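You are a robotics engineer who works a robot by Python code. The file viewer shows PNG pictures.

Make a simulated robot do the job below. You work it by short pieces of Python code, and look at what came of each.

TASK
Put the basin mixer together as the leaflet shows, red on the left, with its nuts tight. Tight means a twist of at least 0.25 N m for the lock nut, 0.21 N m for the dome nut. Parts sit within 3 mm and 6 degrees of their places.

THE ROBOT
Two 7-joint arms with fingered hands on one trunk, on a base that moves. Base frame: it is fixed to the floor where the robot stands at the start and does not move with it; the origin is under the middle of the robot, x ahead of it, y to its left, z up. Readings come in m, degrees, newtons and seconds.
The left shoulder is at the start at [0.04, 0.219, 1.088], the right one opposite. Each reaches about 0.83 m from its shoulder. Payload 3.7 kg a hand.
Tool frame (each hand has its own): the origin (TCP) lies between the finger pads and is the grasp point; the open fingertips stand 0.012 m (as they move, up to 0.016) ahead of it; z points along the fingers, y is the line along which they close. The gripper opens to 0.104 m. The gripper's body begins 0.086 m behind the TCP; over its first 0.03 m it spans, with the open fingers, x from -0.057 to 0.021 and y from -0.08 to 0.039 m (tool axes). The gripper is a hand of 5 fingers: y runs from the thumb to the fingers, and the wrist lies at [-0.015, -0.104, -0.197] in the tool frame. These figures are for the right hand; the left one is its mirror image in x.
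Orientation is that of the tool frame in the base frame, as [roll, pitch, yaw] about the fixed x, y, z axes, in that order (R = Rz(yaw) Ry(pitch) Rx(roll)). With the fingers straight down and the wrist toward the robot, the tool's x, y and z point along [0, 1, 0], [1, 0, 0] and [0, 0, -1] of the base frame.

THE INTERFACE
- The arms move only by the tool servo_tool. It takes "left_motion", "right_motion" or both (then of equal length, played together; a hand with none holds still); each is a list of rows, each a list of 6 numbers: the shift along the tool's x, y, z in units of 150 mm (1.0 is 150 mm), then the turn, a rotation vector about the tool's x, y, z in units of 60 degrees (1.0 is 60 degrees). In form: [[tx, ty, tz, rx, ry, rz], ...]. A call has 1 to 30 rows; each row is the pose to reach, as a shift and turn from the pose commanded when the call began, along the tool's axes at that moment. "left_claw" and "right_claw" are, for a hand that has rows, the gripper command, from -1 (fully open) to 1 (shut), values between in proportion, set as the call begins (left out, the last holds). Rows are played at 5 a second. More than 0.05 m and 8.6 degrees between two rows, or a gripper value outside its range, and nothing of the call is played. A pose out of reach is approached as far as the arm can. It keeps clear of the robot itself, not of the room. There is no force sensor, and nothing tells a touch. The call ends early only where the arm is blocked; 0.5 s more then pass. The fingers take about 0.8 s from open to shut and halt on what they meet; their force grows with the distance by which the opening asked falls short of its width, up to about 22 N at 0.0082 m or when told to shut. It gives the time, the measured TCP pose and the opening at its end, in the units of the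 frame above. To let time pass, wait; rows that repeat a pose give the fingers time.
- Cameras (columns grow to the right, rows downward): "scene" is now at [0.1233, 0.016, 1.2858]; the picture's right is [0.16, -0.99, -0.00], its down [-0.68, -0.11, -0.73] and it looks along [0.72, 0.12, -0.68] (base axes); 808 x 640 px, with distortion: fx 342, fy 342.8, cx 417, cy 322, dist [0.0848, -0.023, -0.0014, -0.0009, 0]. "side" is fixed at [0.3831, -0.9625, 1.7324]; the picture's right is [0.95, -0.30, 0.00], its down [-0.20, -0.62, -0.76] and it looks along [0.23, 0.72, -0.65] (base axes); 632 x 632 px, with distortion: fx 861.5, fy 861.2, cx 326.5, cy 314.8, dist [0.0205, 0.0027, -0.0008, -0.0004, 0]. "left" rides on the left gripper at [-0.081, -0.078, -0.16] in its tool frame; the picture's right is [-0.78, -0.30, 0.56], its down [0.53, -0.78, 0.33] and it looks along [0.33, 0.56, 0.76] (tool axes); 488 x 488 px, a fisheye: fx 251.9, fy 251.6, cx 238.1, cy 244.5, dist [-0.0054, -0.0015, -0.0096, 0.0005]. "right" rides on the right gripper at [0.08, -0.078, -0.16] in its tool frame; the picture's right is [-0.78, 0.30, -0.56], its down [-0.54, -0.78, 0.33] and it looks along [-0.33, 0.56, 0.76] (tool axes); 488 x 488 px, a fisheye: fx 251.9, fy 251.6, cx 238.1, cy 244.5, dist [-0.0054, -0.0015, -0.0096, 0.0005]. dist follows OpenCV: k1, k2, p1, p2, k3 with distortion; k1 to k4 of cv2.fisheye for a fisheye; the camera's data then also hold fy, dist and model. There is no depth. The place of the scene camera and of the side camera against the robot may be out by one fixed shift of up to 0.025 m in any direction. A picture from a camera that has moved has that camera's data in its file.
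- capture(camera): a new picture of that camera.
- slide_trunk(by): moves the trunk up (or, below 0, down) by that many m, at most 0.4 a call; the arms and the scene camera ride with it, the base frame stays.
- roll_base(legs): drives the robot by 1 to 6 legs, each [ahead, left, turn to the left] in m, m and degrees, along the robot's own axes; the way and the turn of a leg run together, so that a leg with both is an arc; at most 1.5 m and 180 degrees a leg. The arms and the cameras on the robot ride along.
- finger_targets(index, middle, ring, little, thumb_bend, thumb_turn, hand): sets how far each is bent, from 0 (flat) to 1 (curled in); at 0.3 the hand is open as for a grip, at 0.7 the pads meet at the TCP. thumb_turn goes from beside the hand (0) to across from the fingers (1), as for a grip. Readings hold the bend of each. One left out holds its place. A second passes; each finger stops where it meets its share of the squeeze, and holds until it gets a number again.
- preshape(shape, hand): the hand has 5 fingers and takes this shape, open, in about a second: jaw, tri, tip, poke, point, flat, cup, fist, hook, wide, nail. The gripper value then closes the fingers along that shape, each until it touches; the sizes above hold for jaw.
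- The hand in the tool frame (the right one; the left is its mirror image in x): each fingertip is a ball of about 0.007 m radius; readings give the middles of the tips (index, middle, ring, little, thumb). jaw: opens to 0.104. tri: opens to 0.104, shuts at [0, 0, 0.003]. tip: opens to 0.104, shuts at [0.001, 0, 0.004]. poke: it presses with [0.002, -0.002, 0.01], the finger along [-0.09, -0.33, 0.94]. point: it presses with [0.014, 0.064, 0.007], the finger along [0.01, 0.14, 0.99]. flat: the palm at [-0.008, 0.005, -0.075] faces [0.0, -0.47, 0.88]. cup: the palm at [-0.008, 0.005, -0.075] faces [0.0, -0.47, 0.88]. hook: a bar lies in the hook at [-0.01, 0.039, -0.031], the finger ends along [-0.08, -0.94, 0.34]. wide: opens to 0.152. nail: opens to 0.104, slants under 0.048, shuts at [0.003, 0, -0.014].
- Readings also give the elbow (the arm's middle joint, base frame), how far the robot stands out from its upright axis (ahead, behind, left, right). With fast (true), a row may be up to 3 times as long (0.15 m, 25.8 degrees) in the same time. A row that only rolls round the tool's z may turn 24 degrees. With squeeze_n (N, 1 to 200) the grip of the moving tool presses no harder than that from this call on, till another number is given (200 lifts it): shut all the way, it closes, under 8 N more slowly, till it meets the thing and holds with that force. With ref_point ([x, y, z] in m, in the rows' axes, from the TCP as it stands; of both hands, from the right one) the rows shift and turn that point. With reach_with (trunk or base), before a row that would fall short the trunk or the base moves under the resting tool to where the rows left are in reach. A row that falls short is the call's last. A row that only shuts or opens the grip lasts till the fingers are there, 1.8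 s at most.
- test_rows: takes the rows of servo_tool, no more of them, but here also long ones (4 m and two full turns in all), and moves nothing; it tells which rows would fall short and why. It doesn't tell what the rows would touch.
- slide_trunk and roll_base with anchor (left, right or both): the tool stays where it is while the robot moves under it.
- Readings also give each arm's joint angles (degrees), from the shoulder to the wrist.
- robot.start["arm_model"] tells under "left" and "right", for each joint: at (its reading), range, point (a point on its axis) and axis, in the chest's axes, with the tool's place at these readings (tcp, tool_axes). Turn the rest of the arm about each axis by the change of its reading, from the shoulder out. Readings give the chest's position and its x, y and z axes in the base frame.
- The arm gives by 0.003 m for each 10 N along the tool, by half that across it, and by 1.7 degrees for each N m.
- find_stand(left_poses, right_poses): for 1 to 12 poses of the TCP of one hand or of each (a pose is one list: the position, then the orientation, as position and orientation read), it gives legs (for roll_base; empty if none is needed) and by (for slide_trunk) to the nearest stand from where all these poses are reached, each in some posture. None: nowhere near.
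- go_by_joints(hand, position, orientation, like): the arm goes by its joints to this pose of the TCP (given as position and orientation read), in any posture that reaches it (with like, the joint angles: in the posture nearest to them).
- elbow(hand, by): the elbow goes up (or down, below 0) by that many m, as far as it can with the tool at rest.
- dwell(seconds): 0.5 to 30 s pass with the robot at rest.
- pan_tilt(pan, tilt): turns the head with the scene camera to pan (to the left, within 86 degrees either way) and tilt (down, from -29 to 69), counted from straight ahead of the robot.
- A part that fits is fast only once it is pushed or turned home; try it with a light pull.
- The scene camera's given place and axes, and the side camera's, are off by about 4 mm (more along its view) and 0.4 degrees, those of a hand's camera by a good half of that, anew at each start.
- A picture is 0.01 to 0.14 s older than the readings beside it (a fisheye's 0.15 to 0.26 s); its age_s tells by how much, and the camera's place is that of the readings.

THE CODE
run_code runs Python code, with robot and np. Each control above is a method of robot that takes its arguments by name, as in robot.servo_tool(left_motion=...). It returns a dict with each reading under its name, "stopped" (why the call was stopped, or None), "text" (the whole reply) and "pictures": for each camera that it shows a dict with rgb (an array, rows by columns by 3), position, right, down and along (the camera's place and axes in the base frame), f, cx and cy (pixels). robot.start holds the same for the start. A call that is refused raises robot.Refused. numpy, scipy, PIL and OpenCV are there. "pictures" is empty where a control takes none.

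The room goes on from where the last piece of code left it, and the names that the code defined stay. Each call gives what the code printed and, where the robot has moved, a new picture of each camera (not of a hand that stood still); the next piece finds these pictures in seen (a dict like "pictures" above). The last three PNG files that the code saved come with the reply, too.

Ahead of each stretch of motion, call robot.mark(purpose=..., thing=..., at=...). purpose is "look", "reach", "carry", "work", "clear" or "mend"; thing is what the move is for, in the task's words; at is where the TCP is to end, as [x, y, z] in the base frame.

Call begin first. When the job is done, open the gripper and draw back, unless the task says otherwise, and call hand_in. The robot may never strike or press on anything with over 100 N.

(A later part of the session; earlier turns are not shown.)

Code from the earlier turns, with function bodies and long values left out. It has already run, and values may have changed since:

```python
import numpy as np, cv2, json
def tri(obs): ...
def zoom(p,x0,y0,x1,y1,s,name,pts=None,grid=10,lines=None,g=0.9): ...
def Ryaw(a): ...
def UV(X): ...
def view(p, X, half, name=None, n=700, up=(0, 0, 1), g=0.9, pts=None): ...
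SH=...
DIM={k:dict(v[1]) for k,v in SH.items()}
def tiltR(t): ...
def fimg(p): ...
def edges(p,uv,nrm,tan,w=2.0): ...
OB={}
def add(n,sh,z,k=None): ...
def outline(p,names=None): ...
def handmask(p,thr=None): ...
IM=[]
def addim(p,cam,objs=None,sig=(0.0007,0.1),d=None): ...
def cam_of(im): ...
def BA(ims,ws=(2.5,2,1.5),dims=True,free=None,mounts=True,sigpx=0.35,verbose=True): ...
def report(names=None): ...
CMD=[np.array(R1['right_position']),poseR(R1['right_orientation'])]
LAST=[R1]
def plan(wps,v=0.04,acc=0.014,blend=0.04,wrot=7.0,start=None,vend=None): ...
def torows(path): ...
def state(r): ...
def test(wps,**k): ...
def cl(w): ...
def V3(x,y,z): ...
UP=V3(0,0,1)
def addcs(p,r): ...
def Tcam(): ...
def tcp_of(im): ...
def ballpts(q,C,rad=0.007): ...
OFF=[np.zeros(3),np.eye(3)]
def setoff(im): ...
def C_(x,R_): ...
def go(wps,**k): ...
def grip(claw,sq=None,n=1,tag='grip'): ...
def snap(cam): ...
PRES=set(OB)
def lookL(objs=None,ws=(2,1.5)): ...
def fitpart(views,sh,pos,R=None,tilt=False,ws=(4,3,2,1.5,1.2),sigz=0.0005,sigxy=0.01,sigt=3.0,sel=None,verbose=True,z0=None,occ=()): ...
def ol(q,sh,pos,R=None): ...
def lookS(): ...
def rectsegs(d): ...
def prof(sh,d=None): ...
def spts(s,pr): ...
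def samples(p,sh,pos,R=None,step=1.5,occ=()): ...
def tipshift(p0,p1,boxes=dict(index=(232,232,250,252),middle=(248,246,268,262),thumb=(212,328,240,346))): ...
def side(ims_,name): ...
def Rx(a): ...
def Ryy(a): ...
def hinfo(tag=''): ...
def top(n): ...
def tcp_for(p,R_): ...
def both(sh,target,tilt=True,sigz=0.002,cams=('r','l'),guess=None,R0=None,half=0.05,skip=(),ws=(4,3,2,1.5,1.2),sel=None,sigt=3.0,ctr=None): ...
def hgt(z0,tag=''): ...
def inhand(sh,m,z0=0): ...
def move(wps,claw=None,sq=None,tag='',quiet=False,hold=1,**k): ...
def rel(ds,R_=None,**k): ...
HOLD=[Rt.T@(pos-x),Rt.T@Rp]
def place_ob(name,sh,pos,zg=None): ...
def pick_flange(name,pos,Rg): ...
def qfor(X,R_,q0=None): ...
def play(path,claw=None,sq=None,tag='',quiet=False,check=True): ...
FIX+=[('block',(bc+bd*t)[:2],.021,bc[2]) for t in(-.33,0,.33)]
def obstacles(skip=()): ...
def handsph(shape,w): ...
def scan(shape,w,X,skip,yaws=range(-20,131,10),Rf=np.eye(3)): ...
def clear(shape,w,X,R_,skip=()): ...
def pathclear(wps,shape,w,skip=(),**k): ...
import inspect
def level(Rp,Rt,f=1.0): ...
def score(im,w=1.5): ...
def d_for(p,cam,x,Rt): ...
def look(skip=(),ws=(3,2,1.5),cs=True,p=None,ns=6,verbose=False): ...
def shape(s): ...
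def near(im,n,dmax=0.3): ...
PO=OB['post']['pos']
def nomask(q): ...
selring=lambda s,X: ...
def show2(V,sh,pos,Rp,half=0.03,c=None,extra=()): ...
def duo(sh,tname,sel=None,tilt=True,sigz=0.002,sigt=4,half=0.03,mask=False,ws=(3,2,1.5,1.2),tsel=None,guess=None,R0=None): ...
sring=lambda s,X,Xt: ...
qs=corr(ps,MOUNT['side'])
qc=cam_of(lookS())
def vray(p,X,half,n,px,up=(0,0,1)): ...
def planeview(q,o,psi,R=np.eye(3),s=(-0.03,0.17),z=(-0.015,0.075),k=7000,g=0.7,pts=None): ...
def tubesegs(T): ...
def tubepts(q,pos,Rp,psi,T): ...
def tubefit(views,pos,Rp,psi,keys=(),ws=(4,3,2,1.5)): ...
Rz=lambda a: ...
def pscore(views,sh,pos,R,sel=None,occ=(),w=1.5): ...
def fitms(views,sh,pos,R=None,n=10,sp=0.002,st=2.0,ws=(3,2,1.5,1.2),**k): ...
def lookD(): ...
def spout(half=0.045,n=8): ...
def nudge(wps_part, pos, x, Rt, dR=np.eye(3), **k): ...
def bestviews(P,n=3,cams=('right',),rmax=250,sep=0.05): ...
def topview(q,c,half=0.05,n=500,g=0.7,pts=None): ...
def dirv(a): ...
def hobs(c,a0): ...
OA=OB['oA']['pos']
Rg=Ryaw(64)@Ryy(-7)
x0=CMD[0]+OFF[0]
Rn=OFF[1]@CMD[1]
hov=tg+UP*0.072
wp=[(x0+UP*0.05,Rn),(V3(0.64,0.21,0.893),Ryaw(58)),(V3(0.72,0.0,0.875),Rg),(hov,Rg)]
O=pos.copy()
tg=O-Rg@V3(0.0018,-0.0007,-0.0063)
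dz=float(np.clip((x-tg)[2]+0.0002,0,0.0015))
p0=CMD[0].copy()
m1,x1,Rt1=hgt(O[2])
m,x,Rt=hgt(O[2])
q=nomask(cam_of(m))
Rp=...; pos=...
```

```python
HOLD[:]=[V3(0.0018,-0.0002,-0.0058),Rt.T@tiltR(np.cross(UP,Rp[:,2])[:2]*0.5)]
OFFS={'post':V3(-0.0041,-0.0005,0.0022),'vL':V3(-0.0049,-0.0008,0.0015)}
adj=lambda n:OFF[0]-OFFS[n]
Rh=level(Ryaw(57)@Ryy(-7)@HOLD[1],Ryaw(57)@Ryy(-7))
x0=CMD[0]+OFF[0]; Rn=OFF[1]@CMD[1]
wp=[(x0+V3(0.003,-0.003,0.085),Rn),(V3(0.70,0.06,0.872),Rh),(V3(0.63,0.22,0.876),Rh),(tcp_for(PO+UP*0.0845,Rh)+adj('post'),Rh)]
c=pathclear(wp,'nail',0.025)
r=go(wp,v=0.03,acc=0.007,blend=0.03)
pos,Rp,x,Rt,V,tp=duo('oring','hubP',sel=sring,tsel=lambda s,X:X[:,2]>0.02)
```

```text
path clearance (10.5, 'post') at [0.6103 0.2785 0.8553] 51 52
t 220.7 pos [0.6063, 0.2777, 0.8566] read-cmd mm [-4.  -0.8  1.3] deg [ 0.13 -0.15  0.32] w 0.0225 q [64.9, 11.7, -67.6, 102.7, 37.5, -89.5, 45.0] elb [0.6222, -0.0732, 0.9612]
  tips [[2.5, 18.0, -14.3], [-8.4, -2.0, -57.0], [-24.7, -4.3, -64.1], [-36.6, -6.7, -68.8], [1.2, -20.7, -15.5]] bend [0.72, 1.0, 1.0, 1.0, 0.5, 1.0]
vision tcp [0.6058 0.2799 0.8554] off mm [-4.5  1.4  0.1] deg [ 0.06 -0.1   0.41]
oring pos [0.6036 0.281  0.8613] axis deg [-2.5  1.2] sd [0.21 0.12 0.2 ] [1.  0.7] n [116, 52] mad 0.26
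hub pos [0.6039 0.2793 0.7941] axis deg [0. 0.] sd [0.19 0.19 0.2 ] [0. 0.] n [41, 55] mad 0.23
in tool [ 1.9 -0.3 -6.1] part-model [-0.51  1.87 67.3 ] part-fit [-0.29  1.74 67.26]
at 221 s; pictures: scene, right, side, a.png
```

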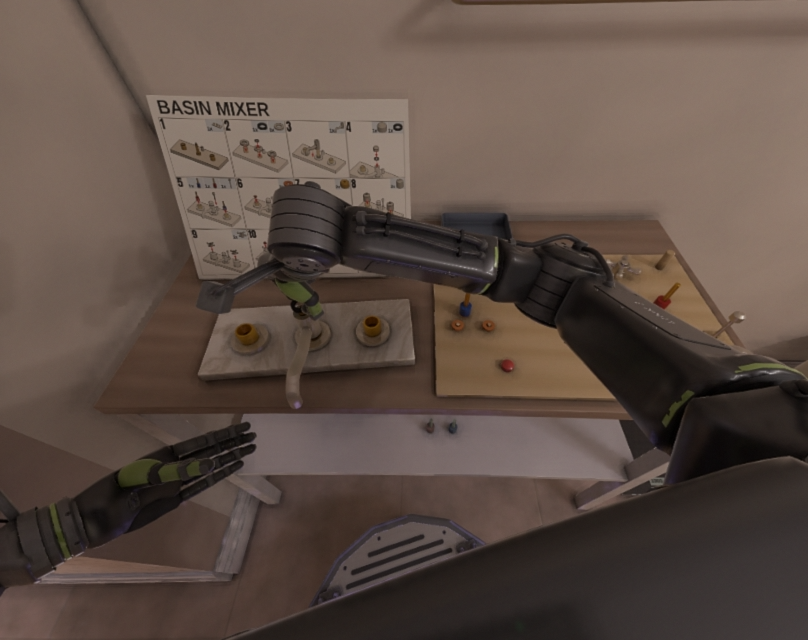

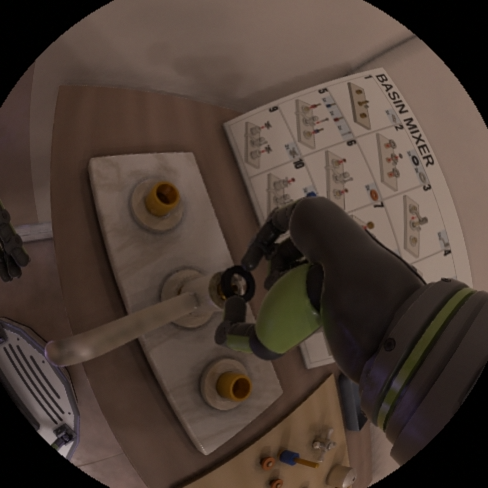

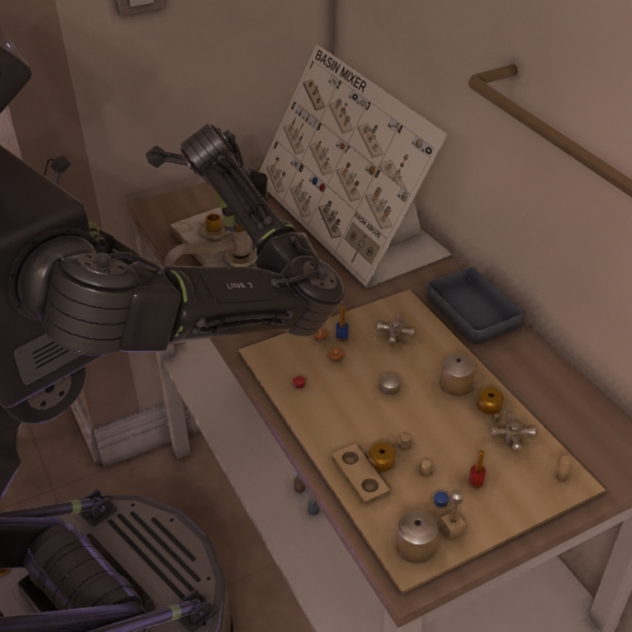

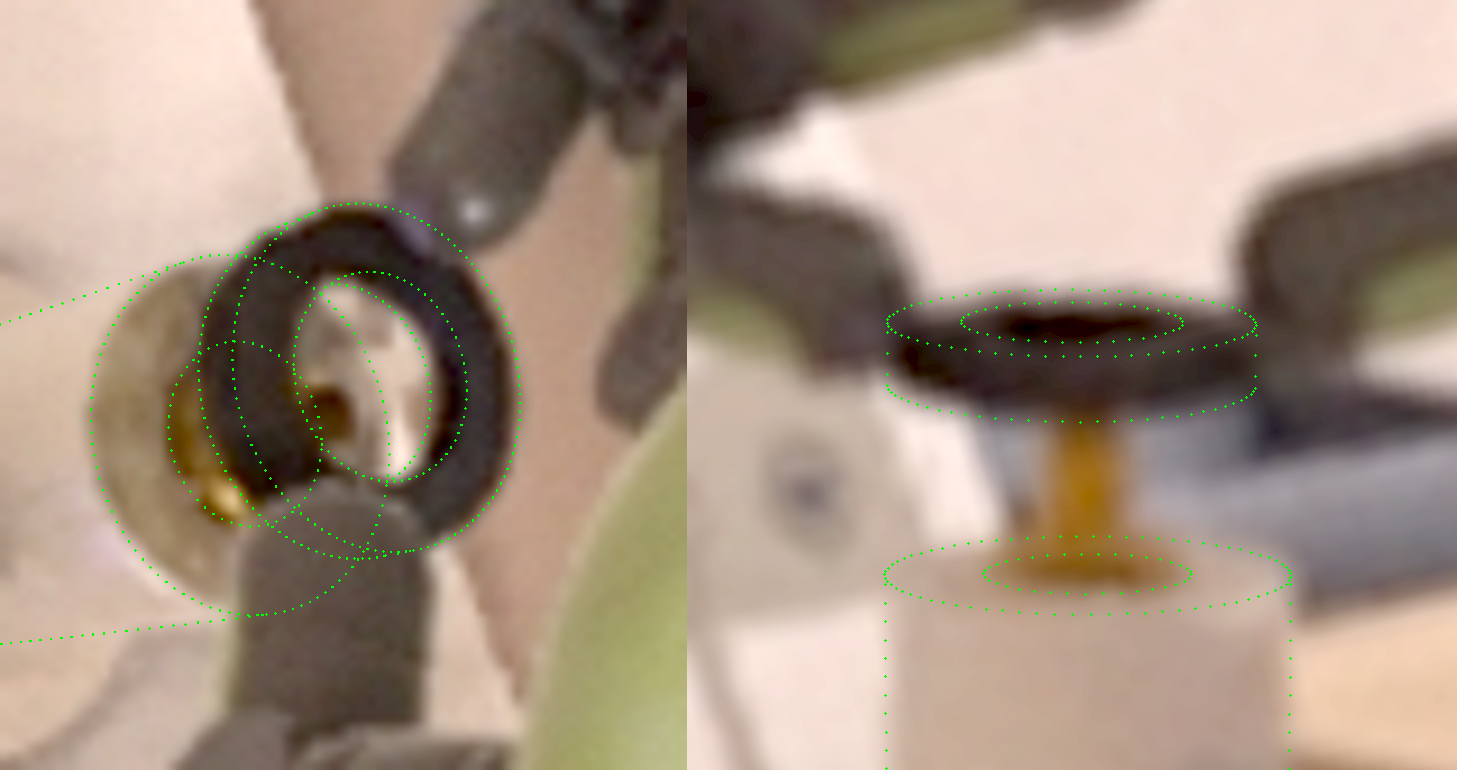

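```python
HOLD[:]=[Rt.T@(pos-x),Rt.T@Rp]
HT=OB['hubP']['pos']+UP*0.052
dR=level(Rp,np.eye(3),0.6)
e=V3(0,0.001,0)
r=nudge([HT+e+UP*0.009,HT+e+UP*0.0005],pos,x,Rt,dR,v=0.004,acc=0.002,blend=0.003,quiet=True)
pos,Rp,x,Rt,V,tp=duo('oring','hubP',sel=sring,tsel=lambda s,X:X[:,2]>0.02)
```

```text
vision tcp [0.6075 0.2772 0.8422] off mm [-3.1 -0.6  1.8] deg [ 0.02 -0.15  0.4 ]
oring pos [0.6054 0.278  0.8481] axis deg [1.  0.5] sd [0.27 0.15 0.28] [1.2 0.8] n [92, 35] mad 0.26
hub pos [0.6039 0.2792 0.794 ] axis deg [ 0. -0.] sd [0.44 0.25 0.27] [0. 0.] n [10, 26] mad 0.25
in tool [ 1.9 -0.5 -6. ] part-model [ 1.25 -1.12 54.12] part-fit [ 1.46 -1.15 54.09]
at 223 s; pictures: scene, right, side, a.png
```

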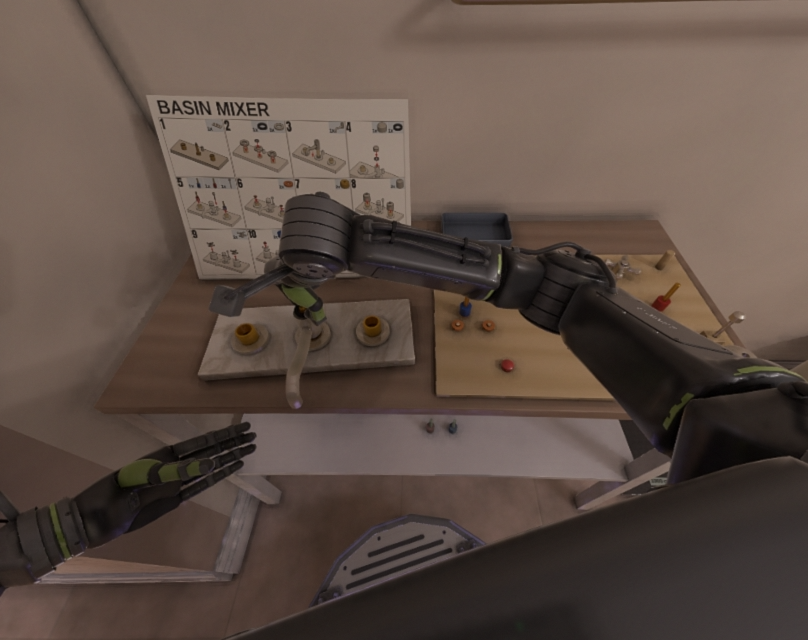

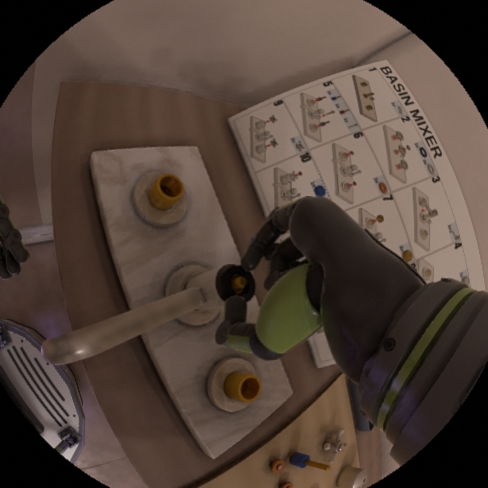

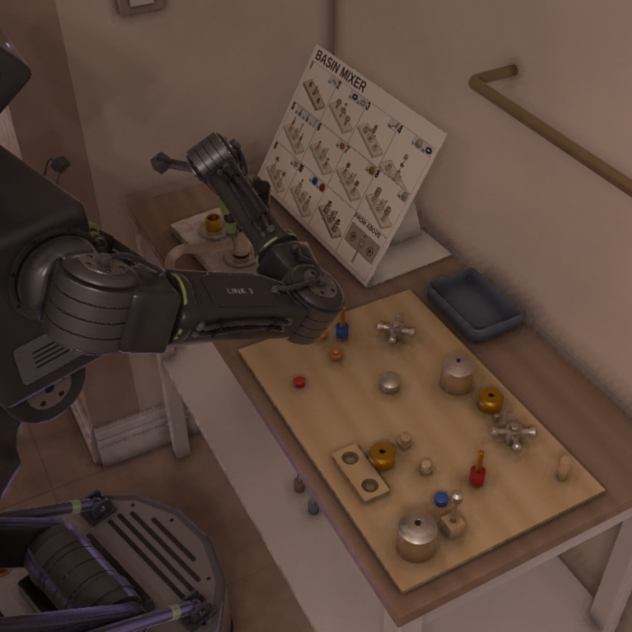

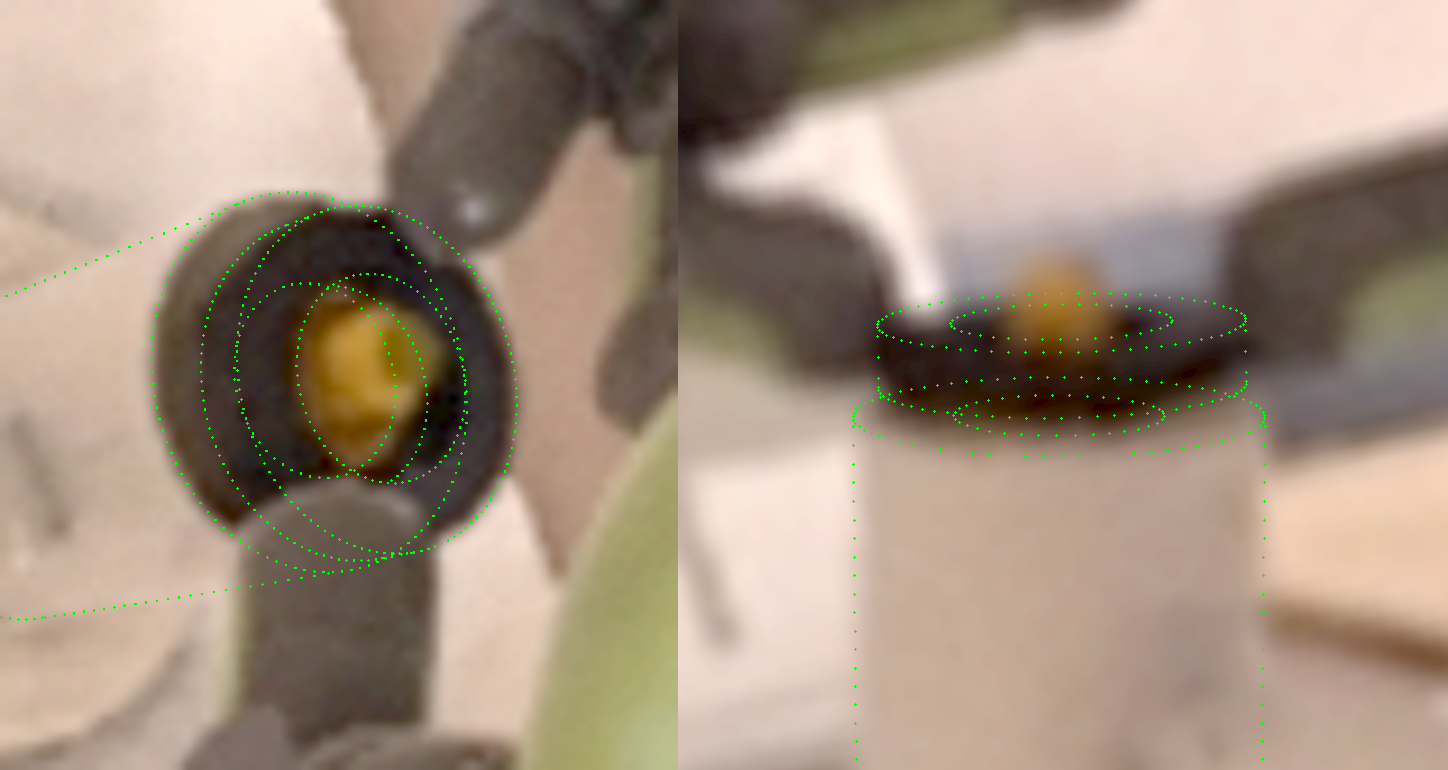

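```python
r=nudge([HT+UP*0.0014,HT-UP*0.0003],pos,x,Rt,v=0.002,acc=0.002,blend=0.001,quiet=True)
pos,Rp,x,Rt,V,tp=duo('oring','hubP',sel=sring,tsel=lambda s,X:X[:,2]>0.02)
if np.linalg.norm((pos-HT)[:2])<0.0013 and (pos-HT)[2]<0.0012:
    robot.mark(purpose='clear',thing='O-ring',at=[float(v) for v in x+UP*0.04])
    p0=CMD[0].copy()
    r=play([(p0+UP*d,CMD[1]) for d in (0,0.0005,0.003,0.008,0.012,0.012)],claw=cl(0.040))
    pos,Rp,x,Rt,V,tp=duo('oring','hubP',guess=HT,R0=np.eye(3),tsel=lambda s,X:X[:,2]>0.02)
```

```text
vision tcp [0.6057 0.278  0.8408] off mm [-3.7 -0.9  2.8] deg [ 0.06 -0.15  0.37]
oring pos [0.6036 0.2792 0.8469] axis deg [0.1 2.2] sd [0.23 0.16 0.23] [1.2 0.8] n [77, 43] mad 0.24
hub pos [0.6041 0.2792 0.794 ] axis deg [-0. -0.] sd [0.47 0.27 0.3 ] [0. 0.] n [9, 20] mad 0.16
in tool [ 2.1 -0.2 -6.2] part-model [-0.56  0.05 52.88] part-fit [-0.48 -0.01 52.88]
t 225.6 pos [0.6052, 0.2777, 0.8524] read-cmd mm [-4.2 -1.1  2.4] deg [ 0.26 -0.19  0.31] w 0.0412 q [63.8, 12.1, -66.9, 102.6, 37.9, -88.4, 44.9] elb [0.6186, -0.0793, 0.9567]
  tips [[1.4, 27.9, -13.8], [-8.5, -2.0, -46.4], [-25.5, -7.2, -53.8], [-37.2, -7.8, -62.0], [2.1, -28.0, -14.6]] bend [0.64, 0.93, 0.95, 0.96, 0.42, 1.0]
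vision tcp [0.6043 0.2782 0.8511] off mm [-5.1 -0.7  1.2] deg [ 0.03 -0.14  0.39]
oring pos [0.6035 0.2791 0.8464] axis deg [0.5 0.1] sd [0.19 0.1  0.18] [0.9 0.7] n [139, 82] mad 0.27
hub pos [0.6043 0.2791 0.7942] axis deg [ 0. -0.] sd [0.49 0.3  0.24] [0. 0.] n [11, 35] mad 0.27
in tool [1.4 0.4 4.7] part-model [-0.66 -0.07 52.36] part-fit [-0.79  0.02 52.17]
at 226 s; pictures: scene, right, side, a.png
```

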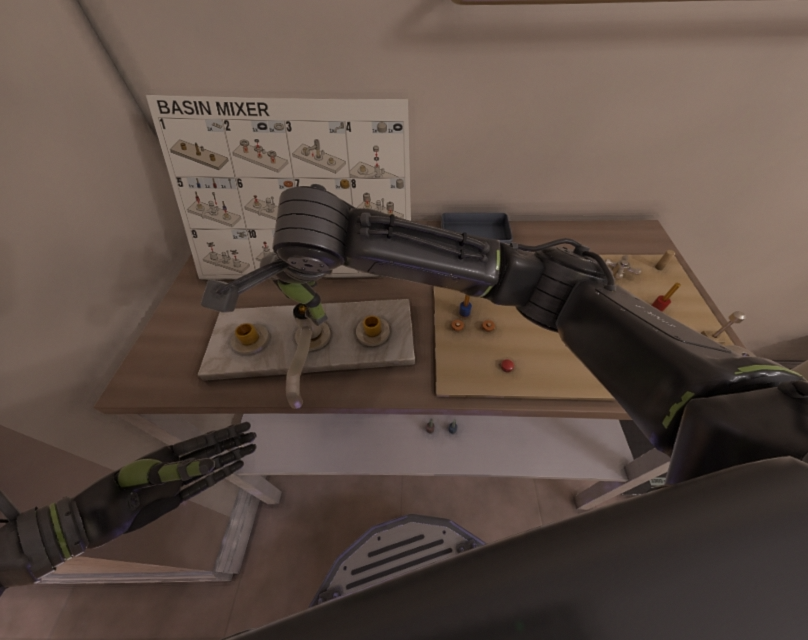

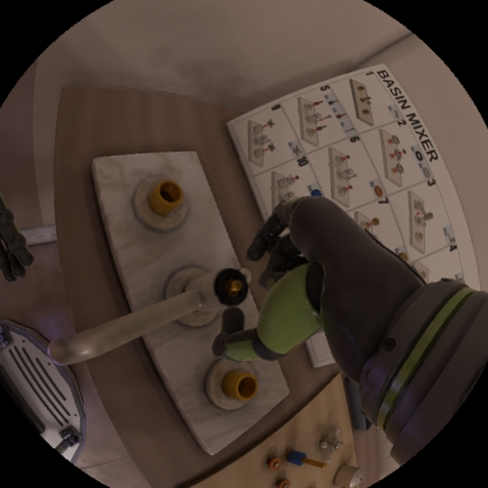

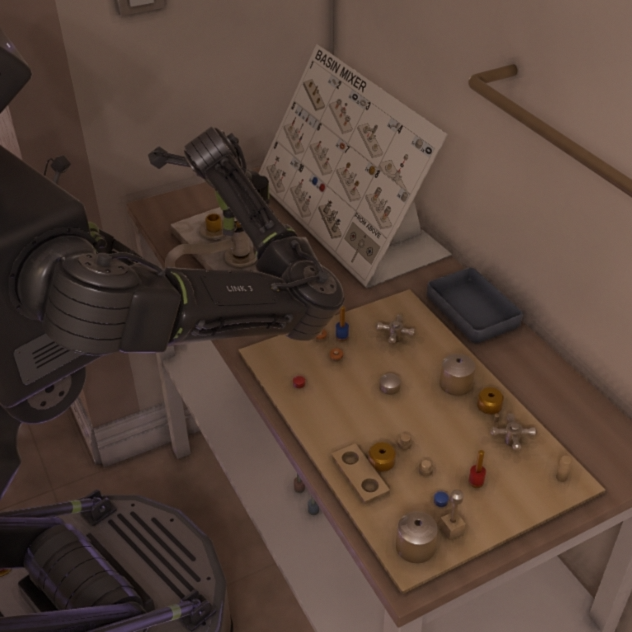

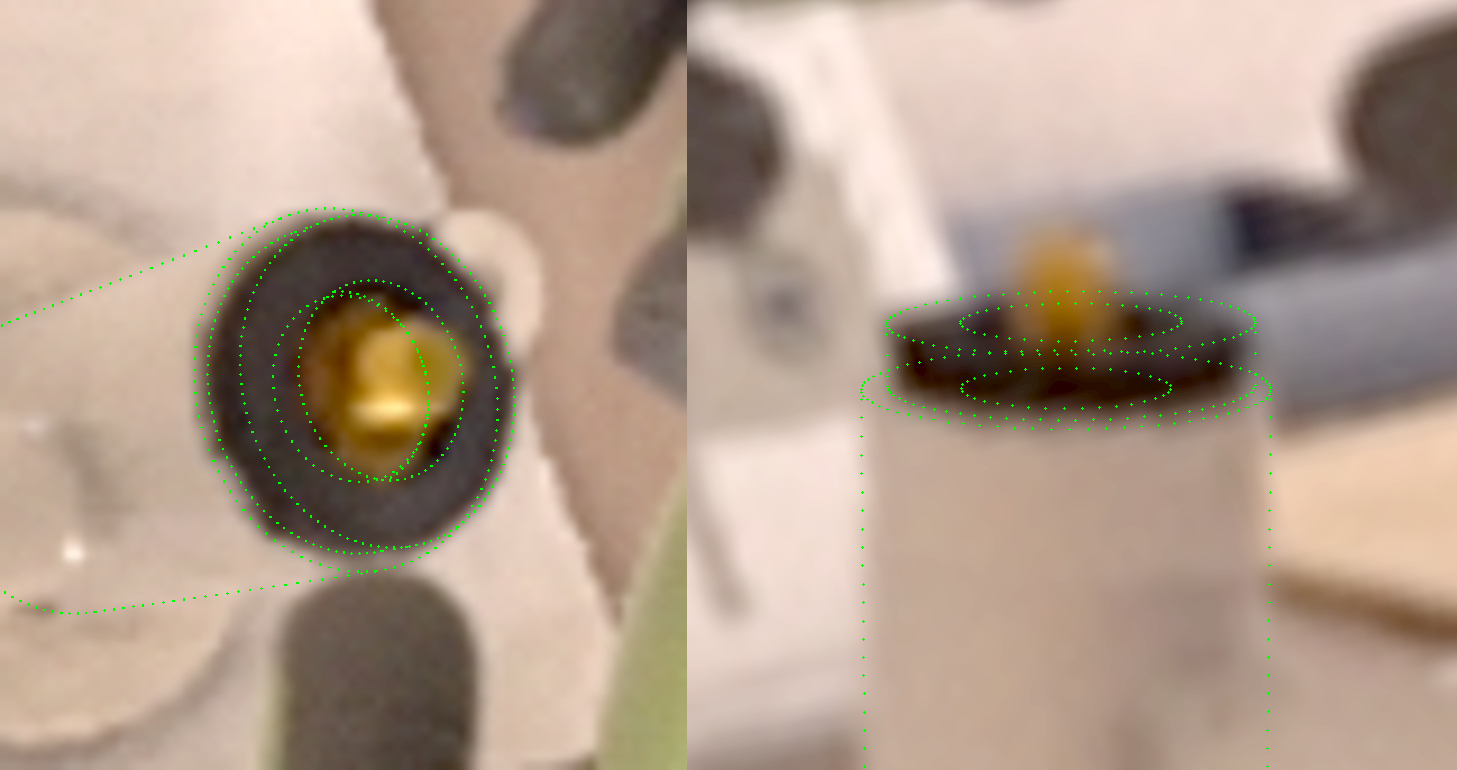

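```python
place_ob('o2','oring',V3(0.6037,0.2791,0.8462))
def yawrange(X,R0=np.eye(3),start=60):
    q0=LAST[0]['right_joint angles']; 
    for rng_ in (range(start,215,10),range(start,-30,-5)):
        q_=np.array([60,12,-62,102,38,-88,45.])
        for a in rng_:
            q_,e=qfor(X,Ryaw(a)@R0,q0=q_); print(a,'ok' if e<1e-3 else 'OUT',q_.round(0),clear('tri',0.045,X,Ryaw(a)@R0,('post','o2','hubP')))
            if e>1e-3: break
yawrange(PO+UP*0.09)
DM=OB['dome']['pos']
scan('tri',0.05,DM+UP*0.0135,('dome',),yaws=range(30,131,10))
idx=bestviews(DM+UP*0.01); print(idx)
side([view(cam_of(IM[i]),DM+UP*0.01,0.025,None,500,g=0.7,pts=spts(samples(cam_of(IM[i]),'dome',DM,None,step=1.0),prof('dome'))[0]+DM) for i in idx],'a.png')
print(prof('dome')*1e3)
```

```text
60 ok [ 62.  13. -62. 103.  41. -87.  40.] (30.3, 'tubeP')
70 ok [ 62.  14. -61. 102.  47. -82.  29.] (32.3, 'tubeP')
80 ok [ 63.  16. -60.  99.  54. -78.  18.] (34.0, 'tubeP')
90 ok [ 64.  16. -60.  96.  62. -76.   5.] (35.6, 'tubeP')
100 ok [ 65.  16. -60.  92.  70. -75.  -8.] (37.3, 'tubeP')
110 ok [ 66.  15. -59.  87.  77. -76. -21.] (35.9, 'tubeP')
120 ok [ 67.  13. -59.  82.  83. -79. -33.] (34.3, 'tubeP')
130 ok [ 68.  11. -59.  76.  88. -83. -45.] (32.1, 'tubeP')
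140 ok [ 70.   8. -59.  70.  92. -87. -57.] (30.3, 'tubeP')
150 ok [ 72.   5. -60.  63.  95. -93. -68.] (28.5, 'tubeP')
160 ok [ 74.   1. -61.  56.  97. -98. -79.] (27.2, 'tubeP')
170 ok [  76.   -3.  -62.   48.   98. -103.  -90.] (26.7, 'tubeP')
180 ok [  78.   -7.  -64.   40.   98. -109. -101.] (26.6, 'tubeP')
190 ok [  81.  -12.  -67.   31.   98. -113. -114.] (26.7, 'tubeP')
200 OUT [  87.  -18.  -84.   20.  110. -113. -129.] (26.8, 'tubeP')
60 ok [ 62.  13. -62. 103.  41. -87.  40.] (30.3, 'tubeP')
55 ok [ 62.  12. -62. 103.  38. -90.  45.] (29.5, 'tubeP')
50 ok [ 62.  10. -63. 103.  35. -93.  50.] (28.8, 'tubeP')
45 ok [ 62.   9. -63. 103.  32. -96.  55.] (28.0, 'tubeP')
40 ok [ 62.   8. -63. 103.  30. -99.  59.] (27.3, 'tubeP')
35 ok [  62.    6.  -64.  102.   28. -102.   63.] (26.8, 'tubeP')
30 ok [  62.    5.  -64.  101.   26. -105.   67.] (26.4, 'tubeP')
25 ok [  62.    3.  -64.  100.   24. -108.   71.] (26.2, 'tubeP')
20 ok [  62.    1.  -64.   98.   23. -111.   75.] (26.2, 'tubeP')
15 ok [  64.    1.  -66.   97.   24. -113.   81.] (26.2, 'tubeP')
10 ok [  69.    1.  -72.   95.   30. -113.   90.] (26.2, 'tubeP')
5 ok [  74.    1.  -77.   93.   36. -113.   99.] (26.3, 'tubeP')
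0 ok [  77.   -0.  -81.   91.   42. -113.  106.] (26.6, 'tubeP')
-5 ok [  81.   -1.  -84.   88.   46. -113.  112.] (27.0, 'tubeP')
-10 ok [  83.   -3.  -87.   86.   51. -113.  118.] (27.6, 'tubeP')
-15 ok [  86.   -4.  -89.   83.   55. -113.  123.] (28.4, 'tubeP')
-20 ok [  88.   -6.  -91.   80.   60. -113.  128.] (29.2, 'tubeP')
-25 ok [  89.   -7.  -93.   77.   64. -113.  132.] (29.9, 'tubeP')
30 (31.5, 'sh1') ok [ 23.  78. -39. 120.  48. -53.  44.]
40 (27.9, 'sh1') ok [ 24.  80. -40. 117.  58. -46.  29.]
50 (26.6, 'sh1') ok [ 26.  80. -42. 113.  70. -43.  10.]
60 (27.6, 'sh1') ok [ 28.  80. -43. 109.  82. -43.  -9.]
70 (29.3, 'h1') ok [ 31.  78. -44. 105.  93. -46. -27.]
80 (28.1, 'h1') ok [ 33.  76. -44. 101. 101. -52. -42.]
90 (29.6, 'h1') ok [ 36.  73. -44.  96. 105. -60. -55.]
100 (33.5, 'h1') ok [ 39.  70. -45.  91. 107. -68. -65.]
110 (39.2, 'h1') ok [ 42.  66. -45.  87. 108. -76. -74.]
120 (39.5, 'h1') ok [ 45.  63. -47.  82. 108. -84. -83.]
130 (38.0, 'h1') ok [ 48.  60. -48.  78. 107. -91. -91.]
[123, 164, 120]
[[   0.        0.        0.    ]
 [  15.931     0.     1000.    ]
 [  15.931    13.8576    0.    ]
 [  13.5414   17.205     0.    ]
 [   7.9655   20.1804    0.    ]
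 [   0.       21.2962    0.    ]]
at 226 s; pictures: a.png
```

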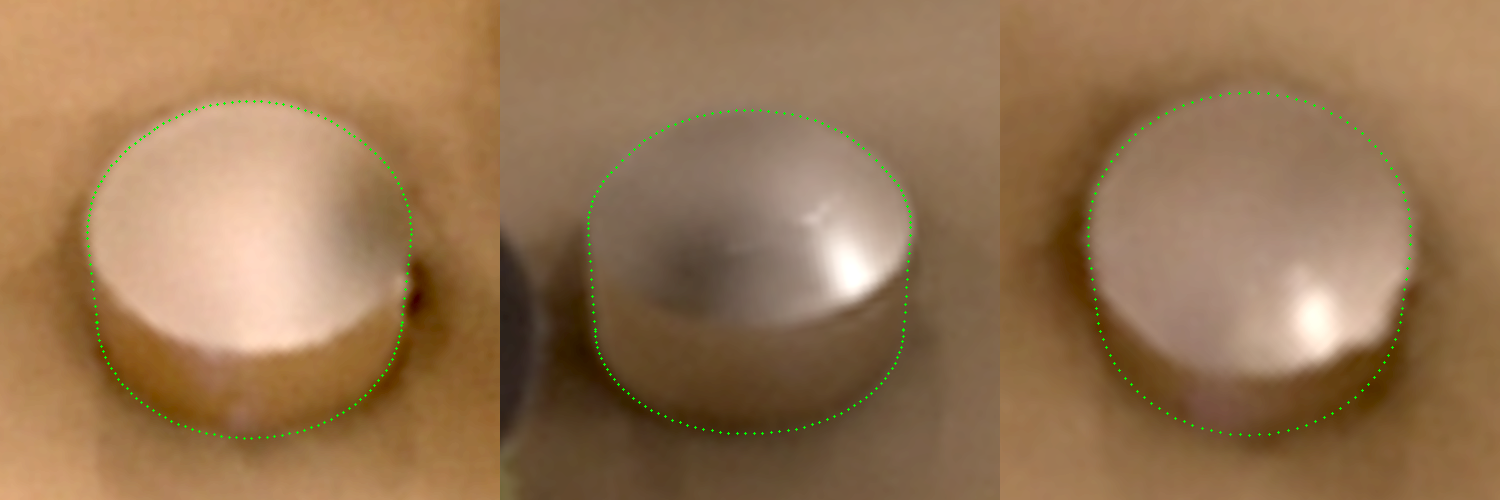

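```python
print(FIX)
q0s=qc
LC=[tri([(qc,uv1),(qs,uv2)]) for uv1,uv2 in [((145.5,95.5),(317.5,45.5)),((407,99),(445.5,132.5)),((410.5,275),(367,281)),((197.5,278),(257,180))]]
for X,e in LC: print(X,UV(X),e)
print(UV(PO),UV(OB['vL']['pos']),UV(OB['vR']['pos']))
rail=tri([(qc,(452,1)),(qs,(476,82))]); print(rail,UV(rail[0]))
```

```text
[('pegA', array([ 0.7311, -0.2176]), 0.01, np.float64(0.782861394174173)), ('pegB', array([ 0.7412, -0.2722]), 0.01, np.float64(0.7828548737451886)), ('rodblk', array([ 0.7354, -0.3749]), 0.018, np.float64(0.7896795521940987)), ('block', array([ 0.6452, -0.2197]), 0.021, np.float64(0.7748479181544139)), ('block', array([ 0.6505, -0.2506]), 0.021, np.float64(0.7748479181544139)), ('block', array([ 0.6559, -0.2814]), 0.021, np.float64(0.7748479181544139))]
[0.8485 0.5962 1.0189] [0.9467 0.4233 1.0189] [array([0.4, 0.4]), array([-0. , -0.3])]
[0.944  0.1852 1.0244] [0.962  0.0016 1.0244] [array([-0.4, -1.2]), array([-0.1,  1. ])]
[0.8012 0.1516 0.7674] [ 0.8154 -0.0041  0.7674] [array([-0.6, -2.5]), array([-1.5,  2.6])]
[0.7046 0.5658 0.7552] [0.7996 0.421  0.7552] [array([0.1, 0.2]), array([ 0.1, -0.2])]
[0.6463 0.1588 0.7786] [0.6365 0.2603 0.7786] [0.6562 0.0571 0.7786]
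(array([0.9547, 0.1211, 1.1409]), [array([-0.4, -1.5]), array([-0. ,  1.1])]) [ 0.9603 -0.0633  1.1409]
at 226 s; pictures: none, as the robot has not moved
```

```python
Rg=Ryaw(58)
x0=CMD[0]+OFF[0]; Rn=OFF[1]@CMD[1]
G=DM+UP*0.0135; hov=G+UP*0.045
wp=[(x0+V3(0.002,-0.003,0.022),Rn),(V3(0.64,0.2,0.88),Rg),(V3(0.73,-0.04,0.865),Rg),(hov+OFF[0]-V3(-0.001,0,0.001),Rg)]
c=pathclear(wp,'nail',0.04); print(clear('tri',0.104,hov,Rg))
robot.mark(purpose='reach',thing='dome nut',at=[float(v) for v in G])
r=go(wp,quiet=True)
r=shape('tri')
m=look(); setoff(m)
r=go([(G+UP*0.03,Rg),(G+UP*0.0035,Rg)],claw=cl(0.048),v=0.012,acc=0.004,vend=0.003)
m2,x,Rt=hgt(DM[2]); setoff(m2)
q=cam_of(m2); pos,_=fitpart([q,cam_of(m),cam_of(lookS())],'dome',DM,sigz=0.0001,ws=(2,1.5,1.2)); print(Rt.T@(pos-x))
zoom(q,170,210,310,360,6,'a.png',lines=[ol(q,'dome',pos)],g=0.6)
```

```text
path clearance (15.5, 'o2') at [0.6099 0.2781 0.8555] 0 55
(25.6, 'h1')
vision tcp [ 0.7506 -0.1019  0.8257] off mm [-1.   0.1  1.3] deg [0.07 0.04 0.53]
t 232.1 pos [0.7485, -0.1003, 0.7861] read-cmd mm [-3.   1.7  3.6] deg [ 0.15 -0.02  0.43] w 0.0481 q [31.0, 80.9, -45.5, 111.2, 80.1, -42.8, -4.1] elb [0.5258, -0.4226, 1.0377]
  tips [[8.5, 30.5, 4.0], [-8.4, 31.3, 3.5], [-25.5, -7.2, -53.8], [-36.0, -8.5, -61.7], [-1.0, -31.7, 2.9]] bend [0.51, 0.51, 0.95, 0.96, 0.51, 1.0]
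 height 17.96 off [-1.   1.   2.3] [0.21 0.15 0.7 ]
vision tcp [ 0.7505 -0.101   0.7848] off mm [-1.   1.   2.3] deg [0.21 0.15 0.7 ]
dome pos [ 0.7512 -0.102   0.7669] axis deg [-0.  0.] sd [0.15 0.08 0.1 ] [0. 0.] n [89, 52, 35] mad 0.16
[-0.0012 -0.0005  0.0179]
at 232 s; pictures: scene, right, side, a.png
```

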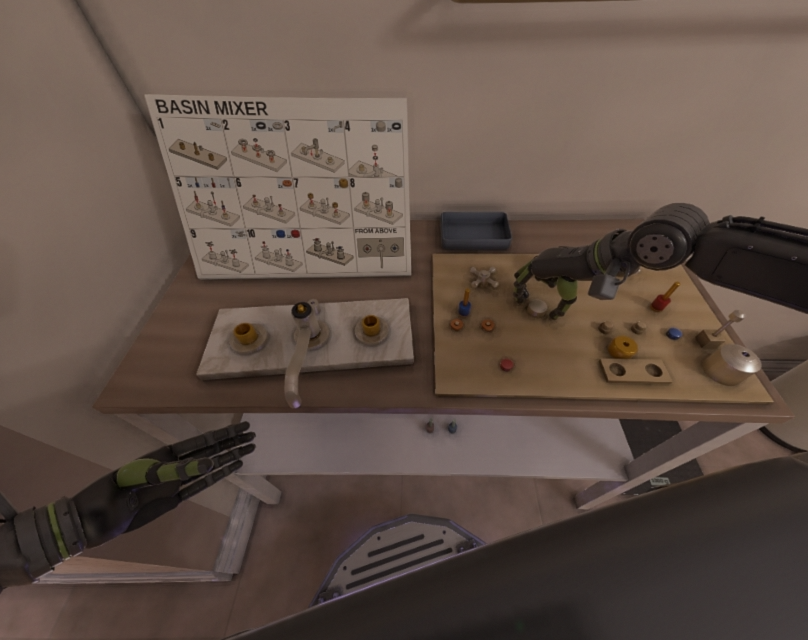

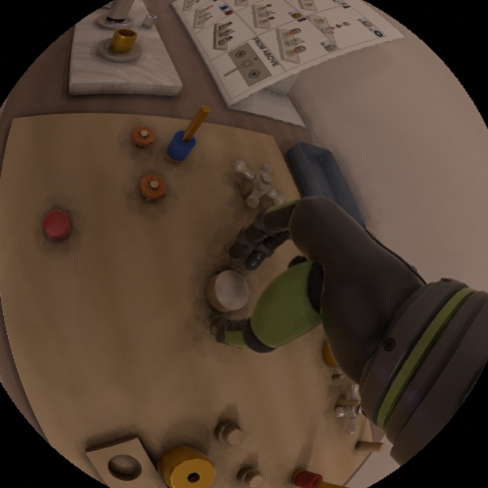

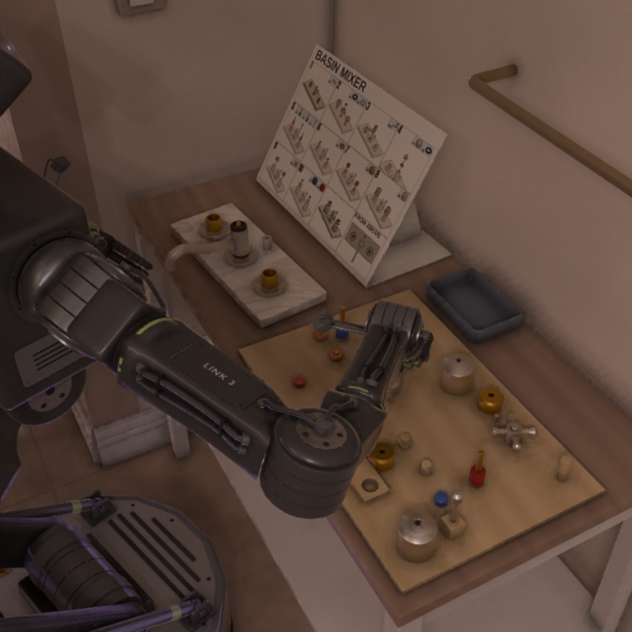

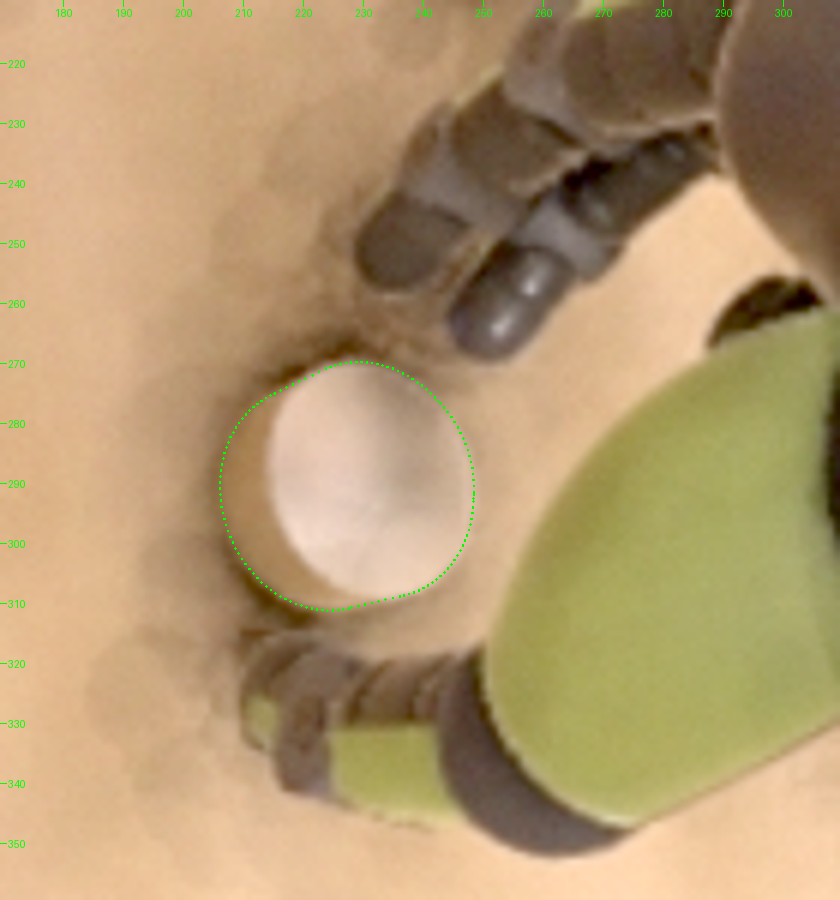

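```python
DM=pos.copy(); G=DM+UP*0.0130+Rg@V3(0,0.0005,0)
r=go([(G,Rg)],v=0.004,acc=0.003,vend=0.002,quiet=True,hold=0)
r=grip(cl(0.012),12,n=3)
m1,x1,Rt1=hgt(DM[2])
PRES.discard('dome')
robot.mark(purpose='carry',thing='dome nut',at=[float(v) for v in PO+UP*0.093])
r=rel([UP*0.025],v=0.01,acc=0.004)
m,x,Rt=hgt(DM[2]); setoff(m); q=cam_of(m); qs_=cam_of(lookS())
pos,Rp=fitms([nomask(q),nomask(qs_)],'dome',x+Rt@V3(0,-0.001,0.013),n=6,sp=0.001,tilt=True,sigz=0.001,sigt=3); print(Rt.T@(pos-x))
side([zoom(cam_of(m1),190,230,300,340,7,None,g=0.6),zoom(q,190,230,300,340,7,None,lines=[ol(q,'dome',pos,Rp)],g=0.6)],'a.png')
```

```text
t 235.1 pos [0.7501, -0.1018, 0.7806] read-cmd mm [-2.4  0.8  3. ] deg [0.16 0.07 0.3 ] w 0.0232 q [30.6, 80.8, -45.8, 111.0, 79.2, -42.3, -3.7] elb [0.5287, -0.4227, 1.0394]
  tips [[9.6, 17.6, 3.1], [-8.7, 18.4, 3.8], [-25.5, -6.6, -57.9], [-35.8, -7.9, -63.5], [0.4, -21.4, 3.4]] bend [0.61, 0.62, 0.97, 0.98, 0.6, 1.0]
 height 12.46 off [-1.4  0.3  1.8] [0.05 0.16 0.52]
t 236.5 pos [0.7501, -0.1006, 0.8034] read-cmd mm [-2.4  2.   0.8] deg [0.07 0.12 0.3 ] w 0.0228 q [32.3, 82.2, -44.1, 112.5, 81.4, -45.1, -3.4] elb [0.5254, -0.4249, 1.0466]
  tips [[9.6, 17.6, 3.1], [-8.7, 17.5, 3.8], [-25.0, -2.8, -66.2], [-36.8, -5.3, -70.3], [0.4, -21.4, 3.4]] bend [0.61, 0.62, 1.0, 1.0, 0.6, 1.0]
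 height 34.11 off [-1.4 -0.2 -1.6] [0.09 0.2  0.52]
vision tcp [ 0.7511 -0.1028  0.801 ] off mm [-1.4 -0.2 -1.6] deg [0.09 0.2  0.52]
  score 69 [ 0.7507 -0.1023  0.7889] [1.8 1.3]
  score 69 [ 0.7511 -0.1022  0.7888] [-0.7  0.1]
  score 68 [ 0.7512 -0.1021  0.7888] [-1.5 -0.4]
[0.0005 0.0002 0.0121]
at 237 s; pictures: scene, right, side, a.png
```

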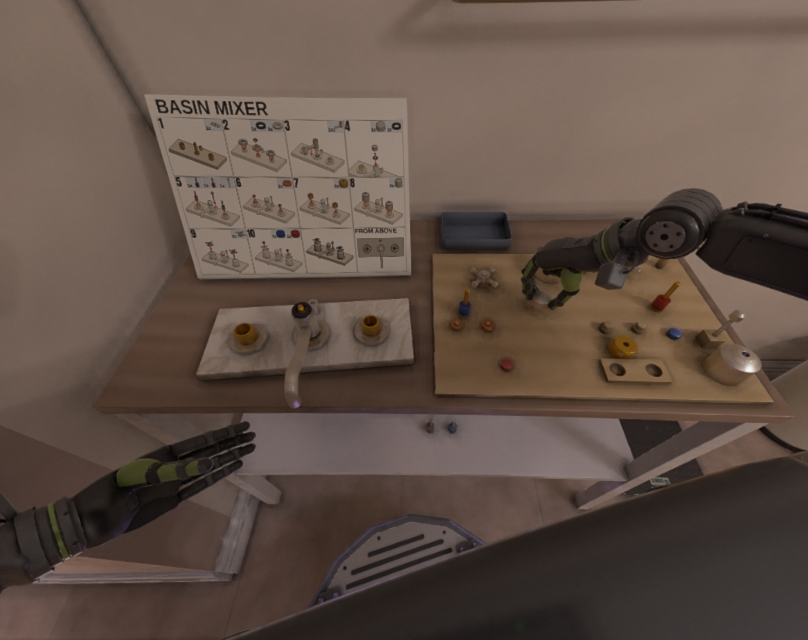

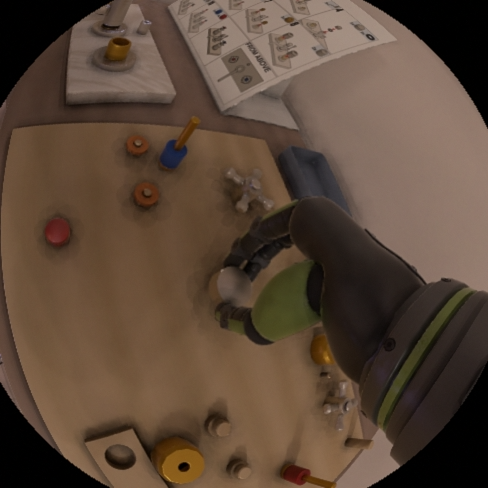

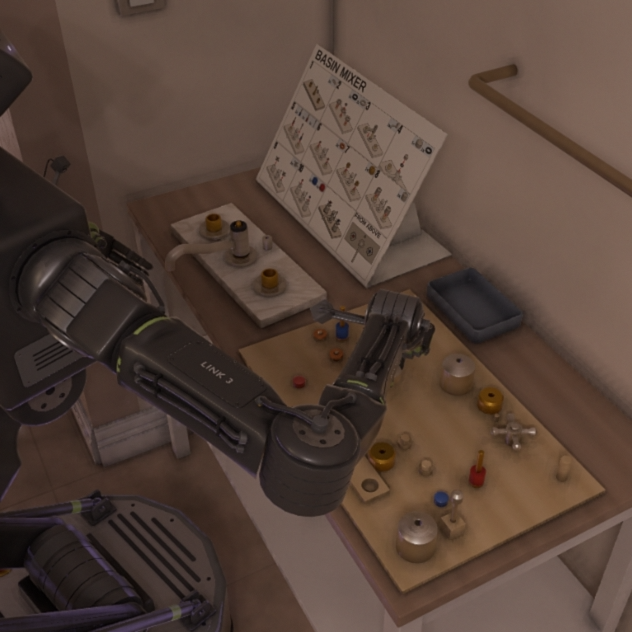

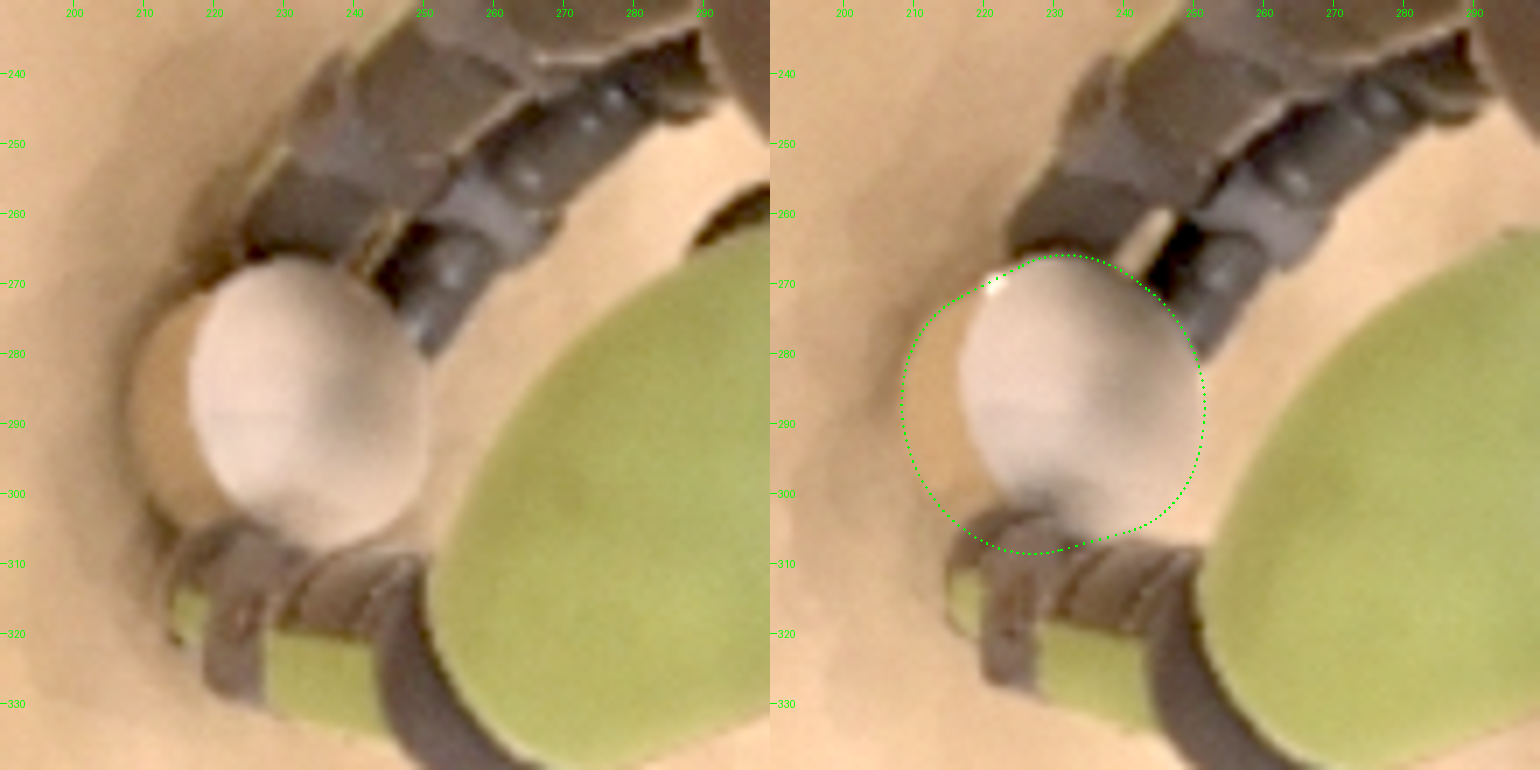

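```python
old=SH['dome'][0]; print(old(DIM['dome']))
def domeprof(d):
    a=[list(v) for v in old(d)]; a[2][2]=1; return a
SH['dome']=(domeprof,SH['dome'][1]); PRES.add('dome'); OB['dome']['pos']=DM.copy()
ims=[IM[i] for i in (120,123,164)]+[m2]
BA(ims,ws=(2,1.5,1.2),dims=['dome'],free=['dome'],mounts=False); PRES.discard('dome'); print(DIM['dome'],OB['dome'])
pos,Rp=fitms([nomask(q),nomask(qs_)],'dome',x+Rt@V3(0,-0.001,0.0125),n=6,sp=0.001,tilt=True,sigz=0.0005,sigt=2); print(Rt.T@(pos-x))
HOLD[:]=[Rt.T@(pos-x),Rt.T]
x0=CMD[0]+OFF[0]; Rn=OFF[1]@CMD[1]; Rh=Ryaw(165)
wp=[(x0+V3(0,0.005,0.06),Ryaw(66)),(V3(0.70,0.05,0.895),Ryaw(110)),(V3(0.625,0.23,0.90),Ryaw(155)),(tcp_for(PO+UP*0.087,Rh)+adj('post'),Rh)]
c=pathclear(wp,'tri',0.03)
test([C_(*w_) for w_ in wp],v=0.03,acc=0.007)
```

```text
[(0, 0, 0), (np.float64(15.931034594464162), 0, 1), (np.float64(15.931034594464162), np.float64(13.857634796002484), 0), (np.float64(13.541379405294537), np.float64(17.205001678680972), 0), (np.float64(7.965517297232081), np.float64(20.180438907728515), 0), (0, np.float64(21.296227868621344), 0)]
w 2 n 6109 mad px 0.285
w 1.5 n 5924 mad px 0.269
w 1.2 n 5668 mad px 0.254
{'r': np.float64(16.01129002649231), 'h': np.float64(13.940315378105984), 'H': np.float64(19.984493982367855)} {'sh': 'dome', 'pos': array([ 0.7511, -0.102 ,  0.7669]), 'zg': 'mat'}
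  score 105 [ 0.7511 -0.1023  0.7888] [-0.3  0.2]
  score 105 [ 0.7512 -0.1023  0.7888] [-0.7  0.5]
  score 104 [ 0.7511 -0.1022  0.7888] [-0.5 -0.1]
[0.0003 0.0005 0.0122]
path clearance (12.2, 'post') at [0.6126 0.2691 0.8812] 76 79
25 rows: every row is in reach
right fingertips at the last pose, as now bent (base frame): [[0.585, 0.275, 0.874], [0.59, 0.292, 0.874], [0.615, 0.302, 0.944], [0.619, 0.313, 0.948], [0.625, 0.274, 0.875]]
at 237 s; pictures: scene, side
```

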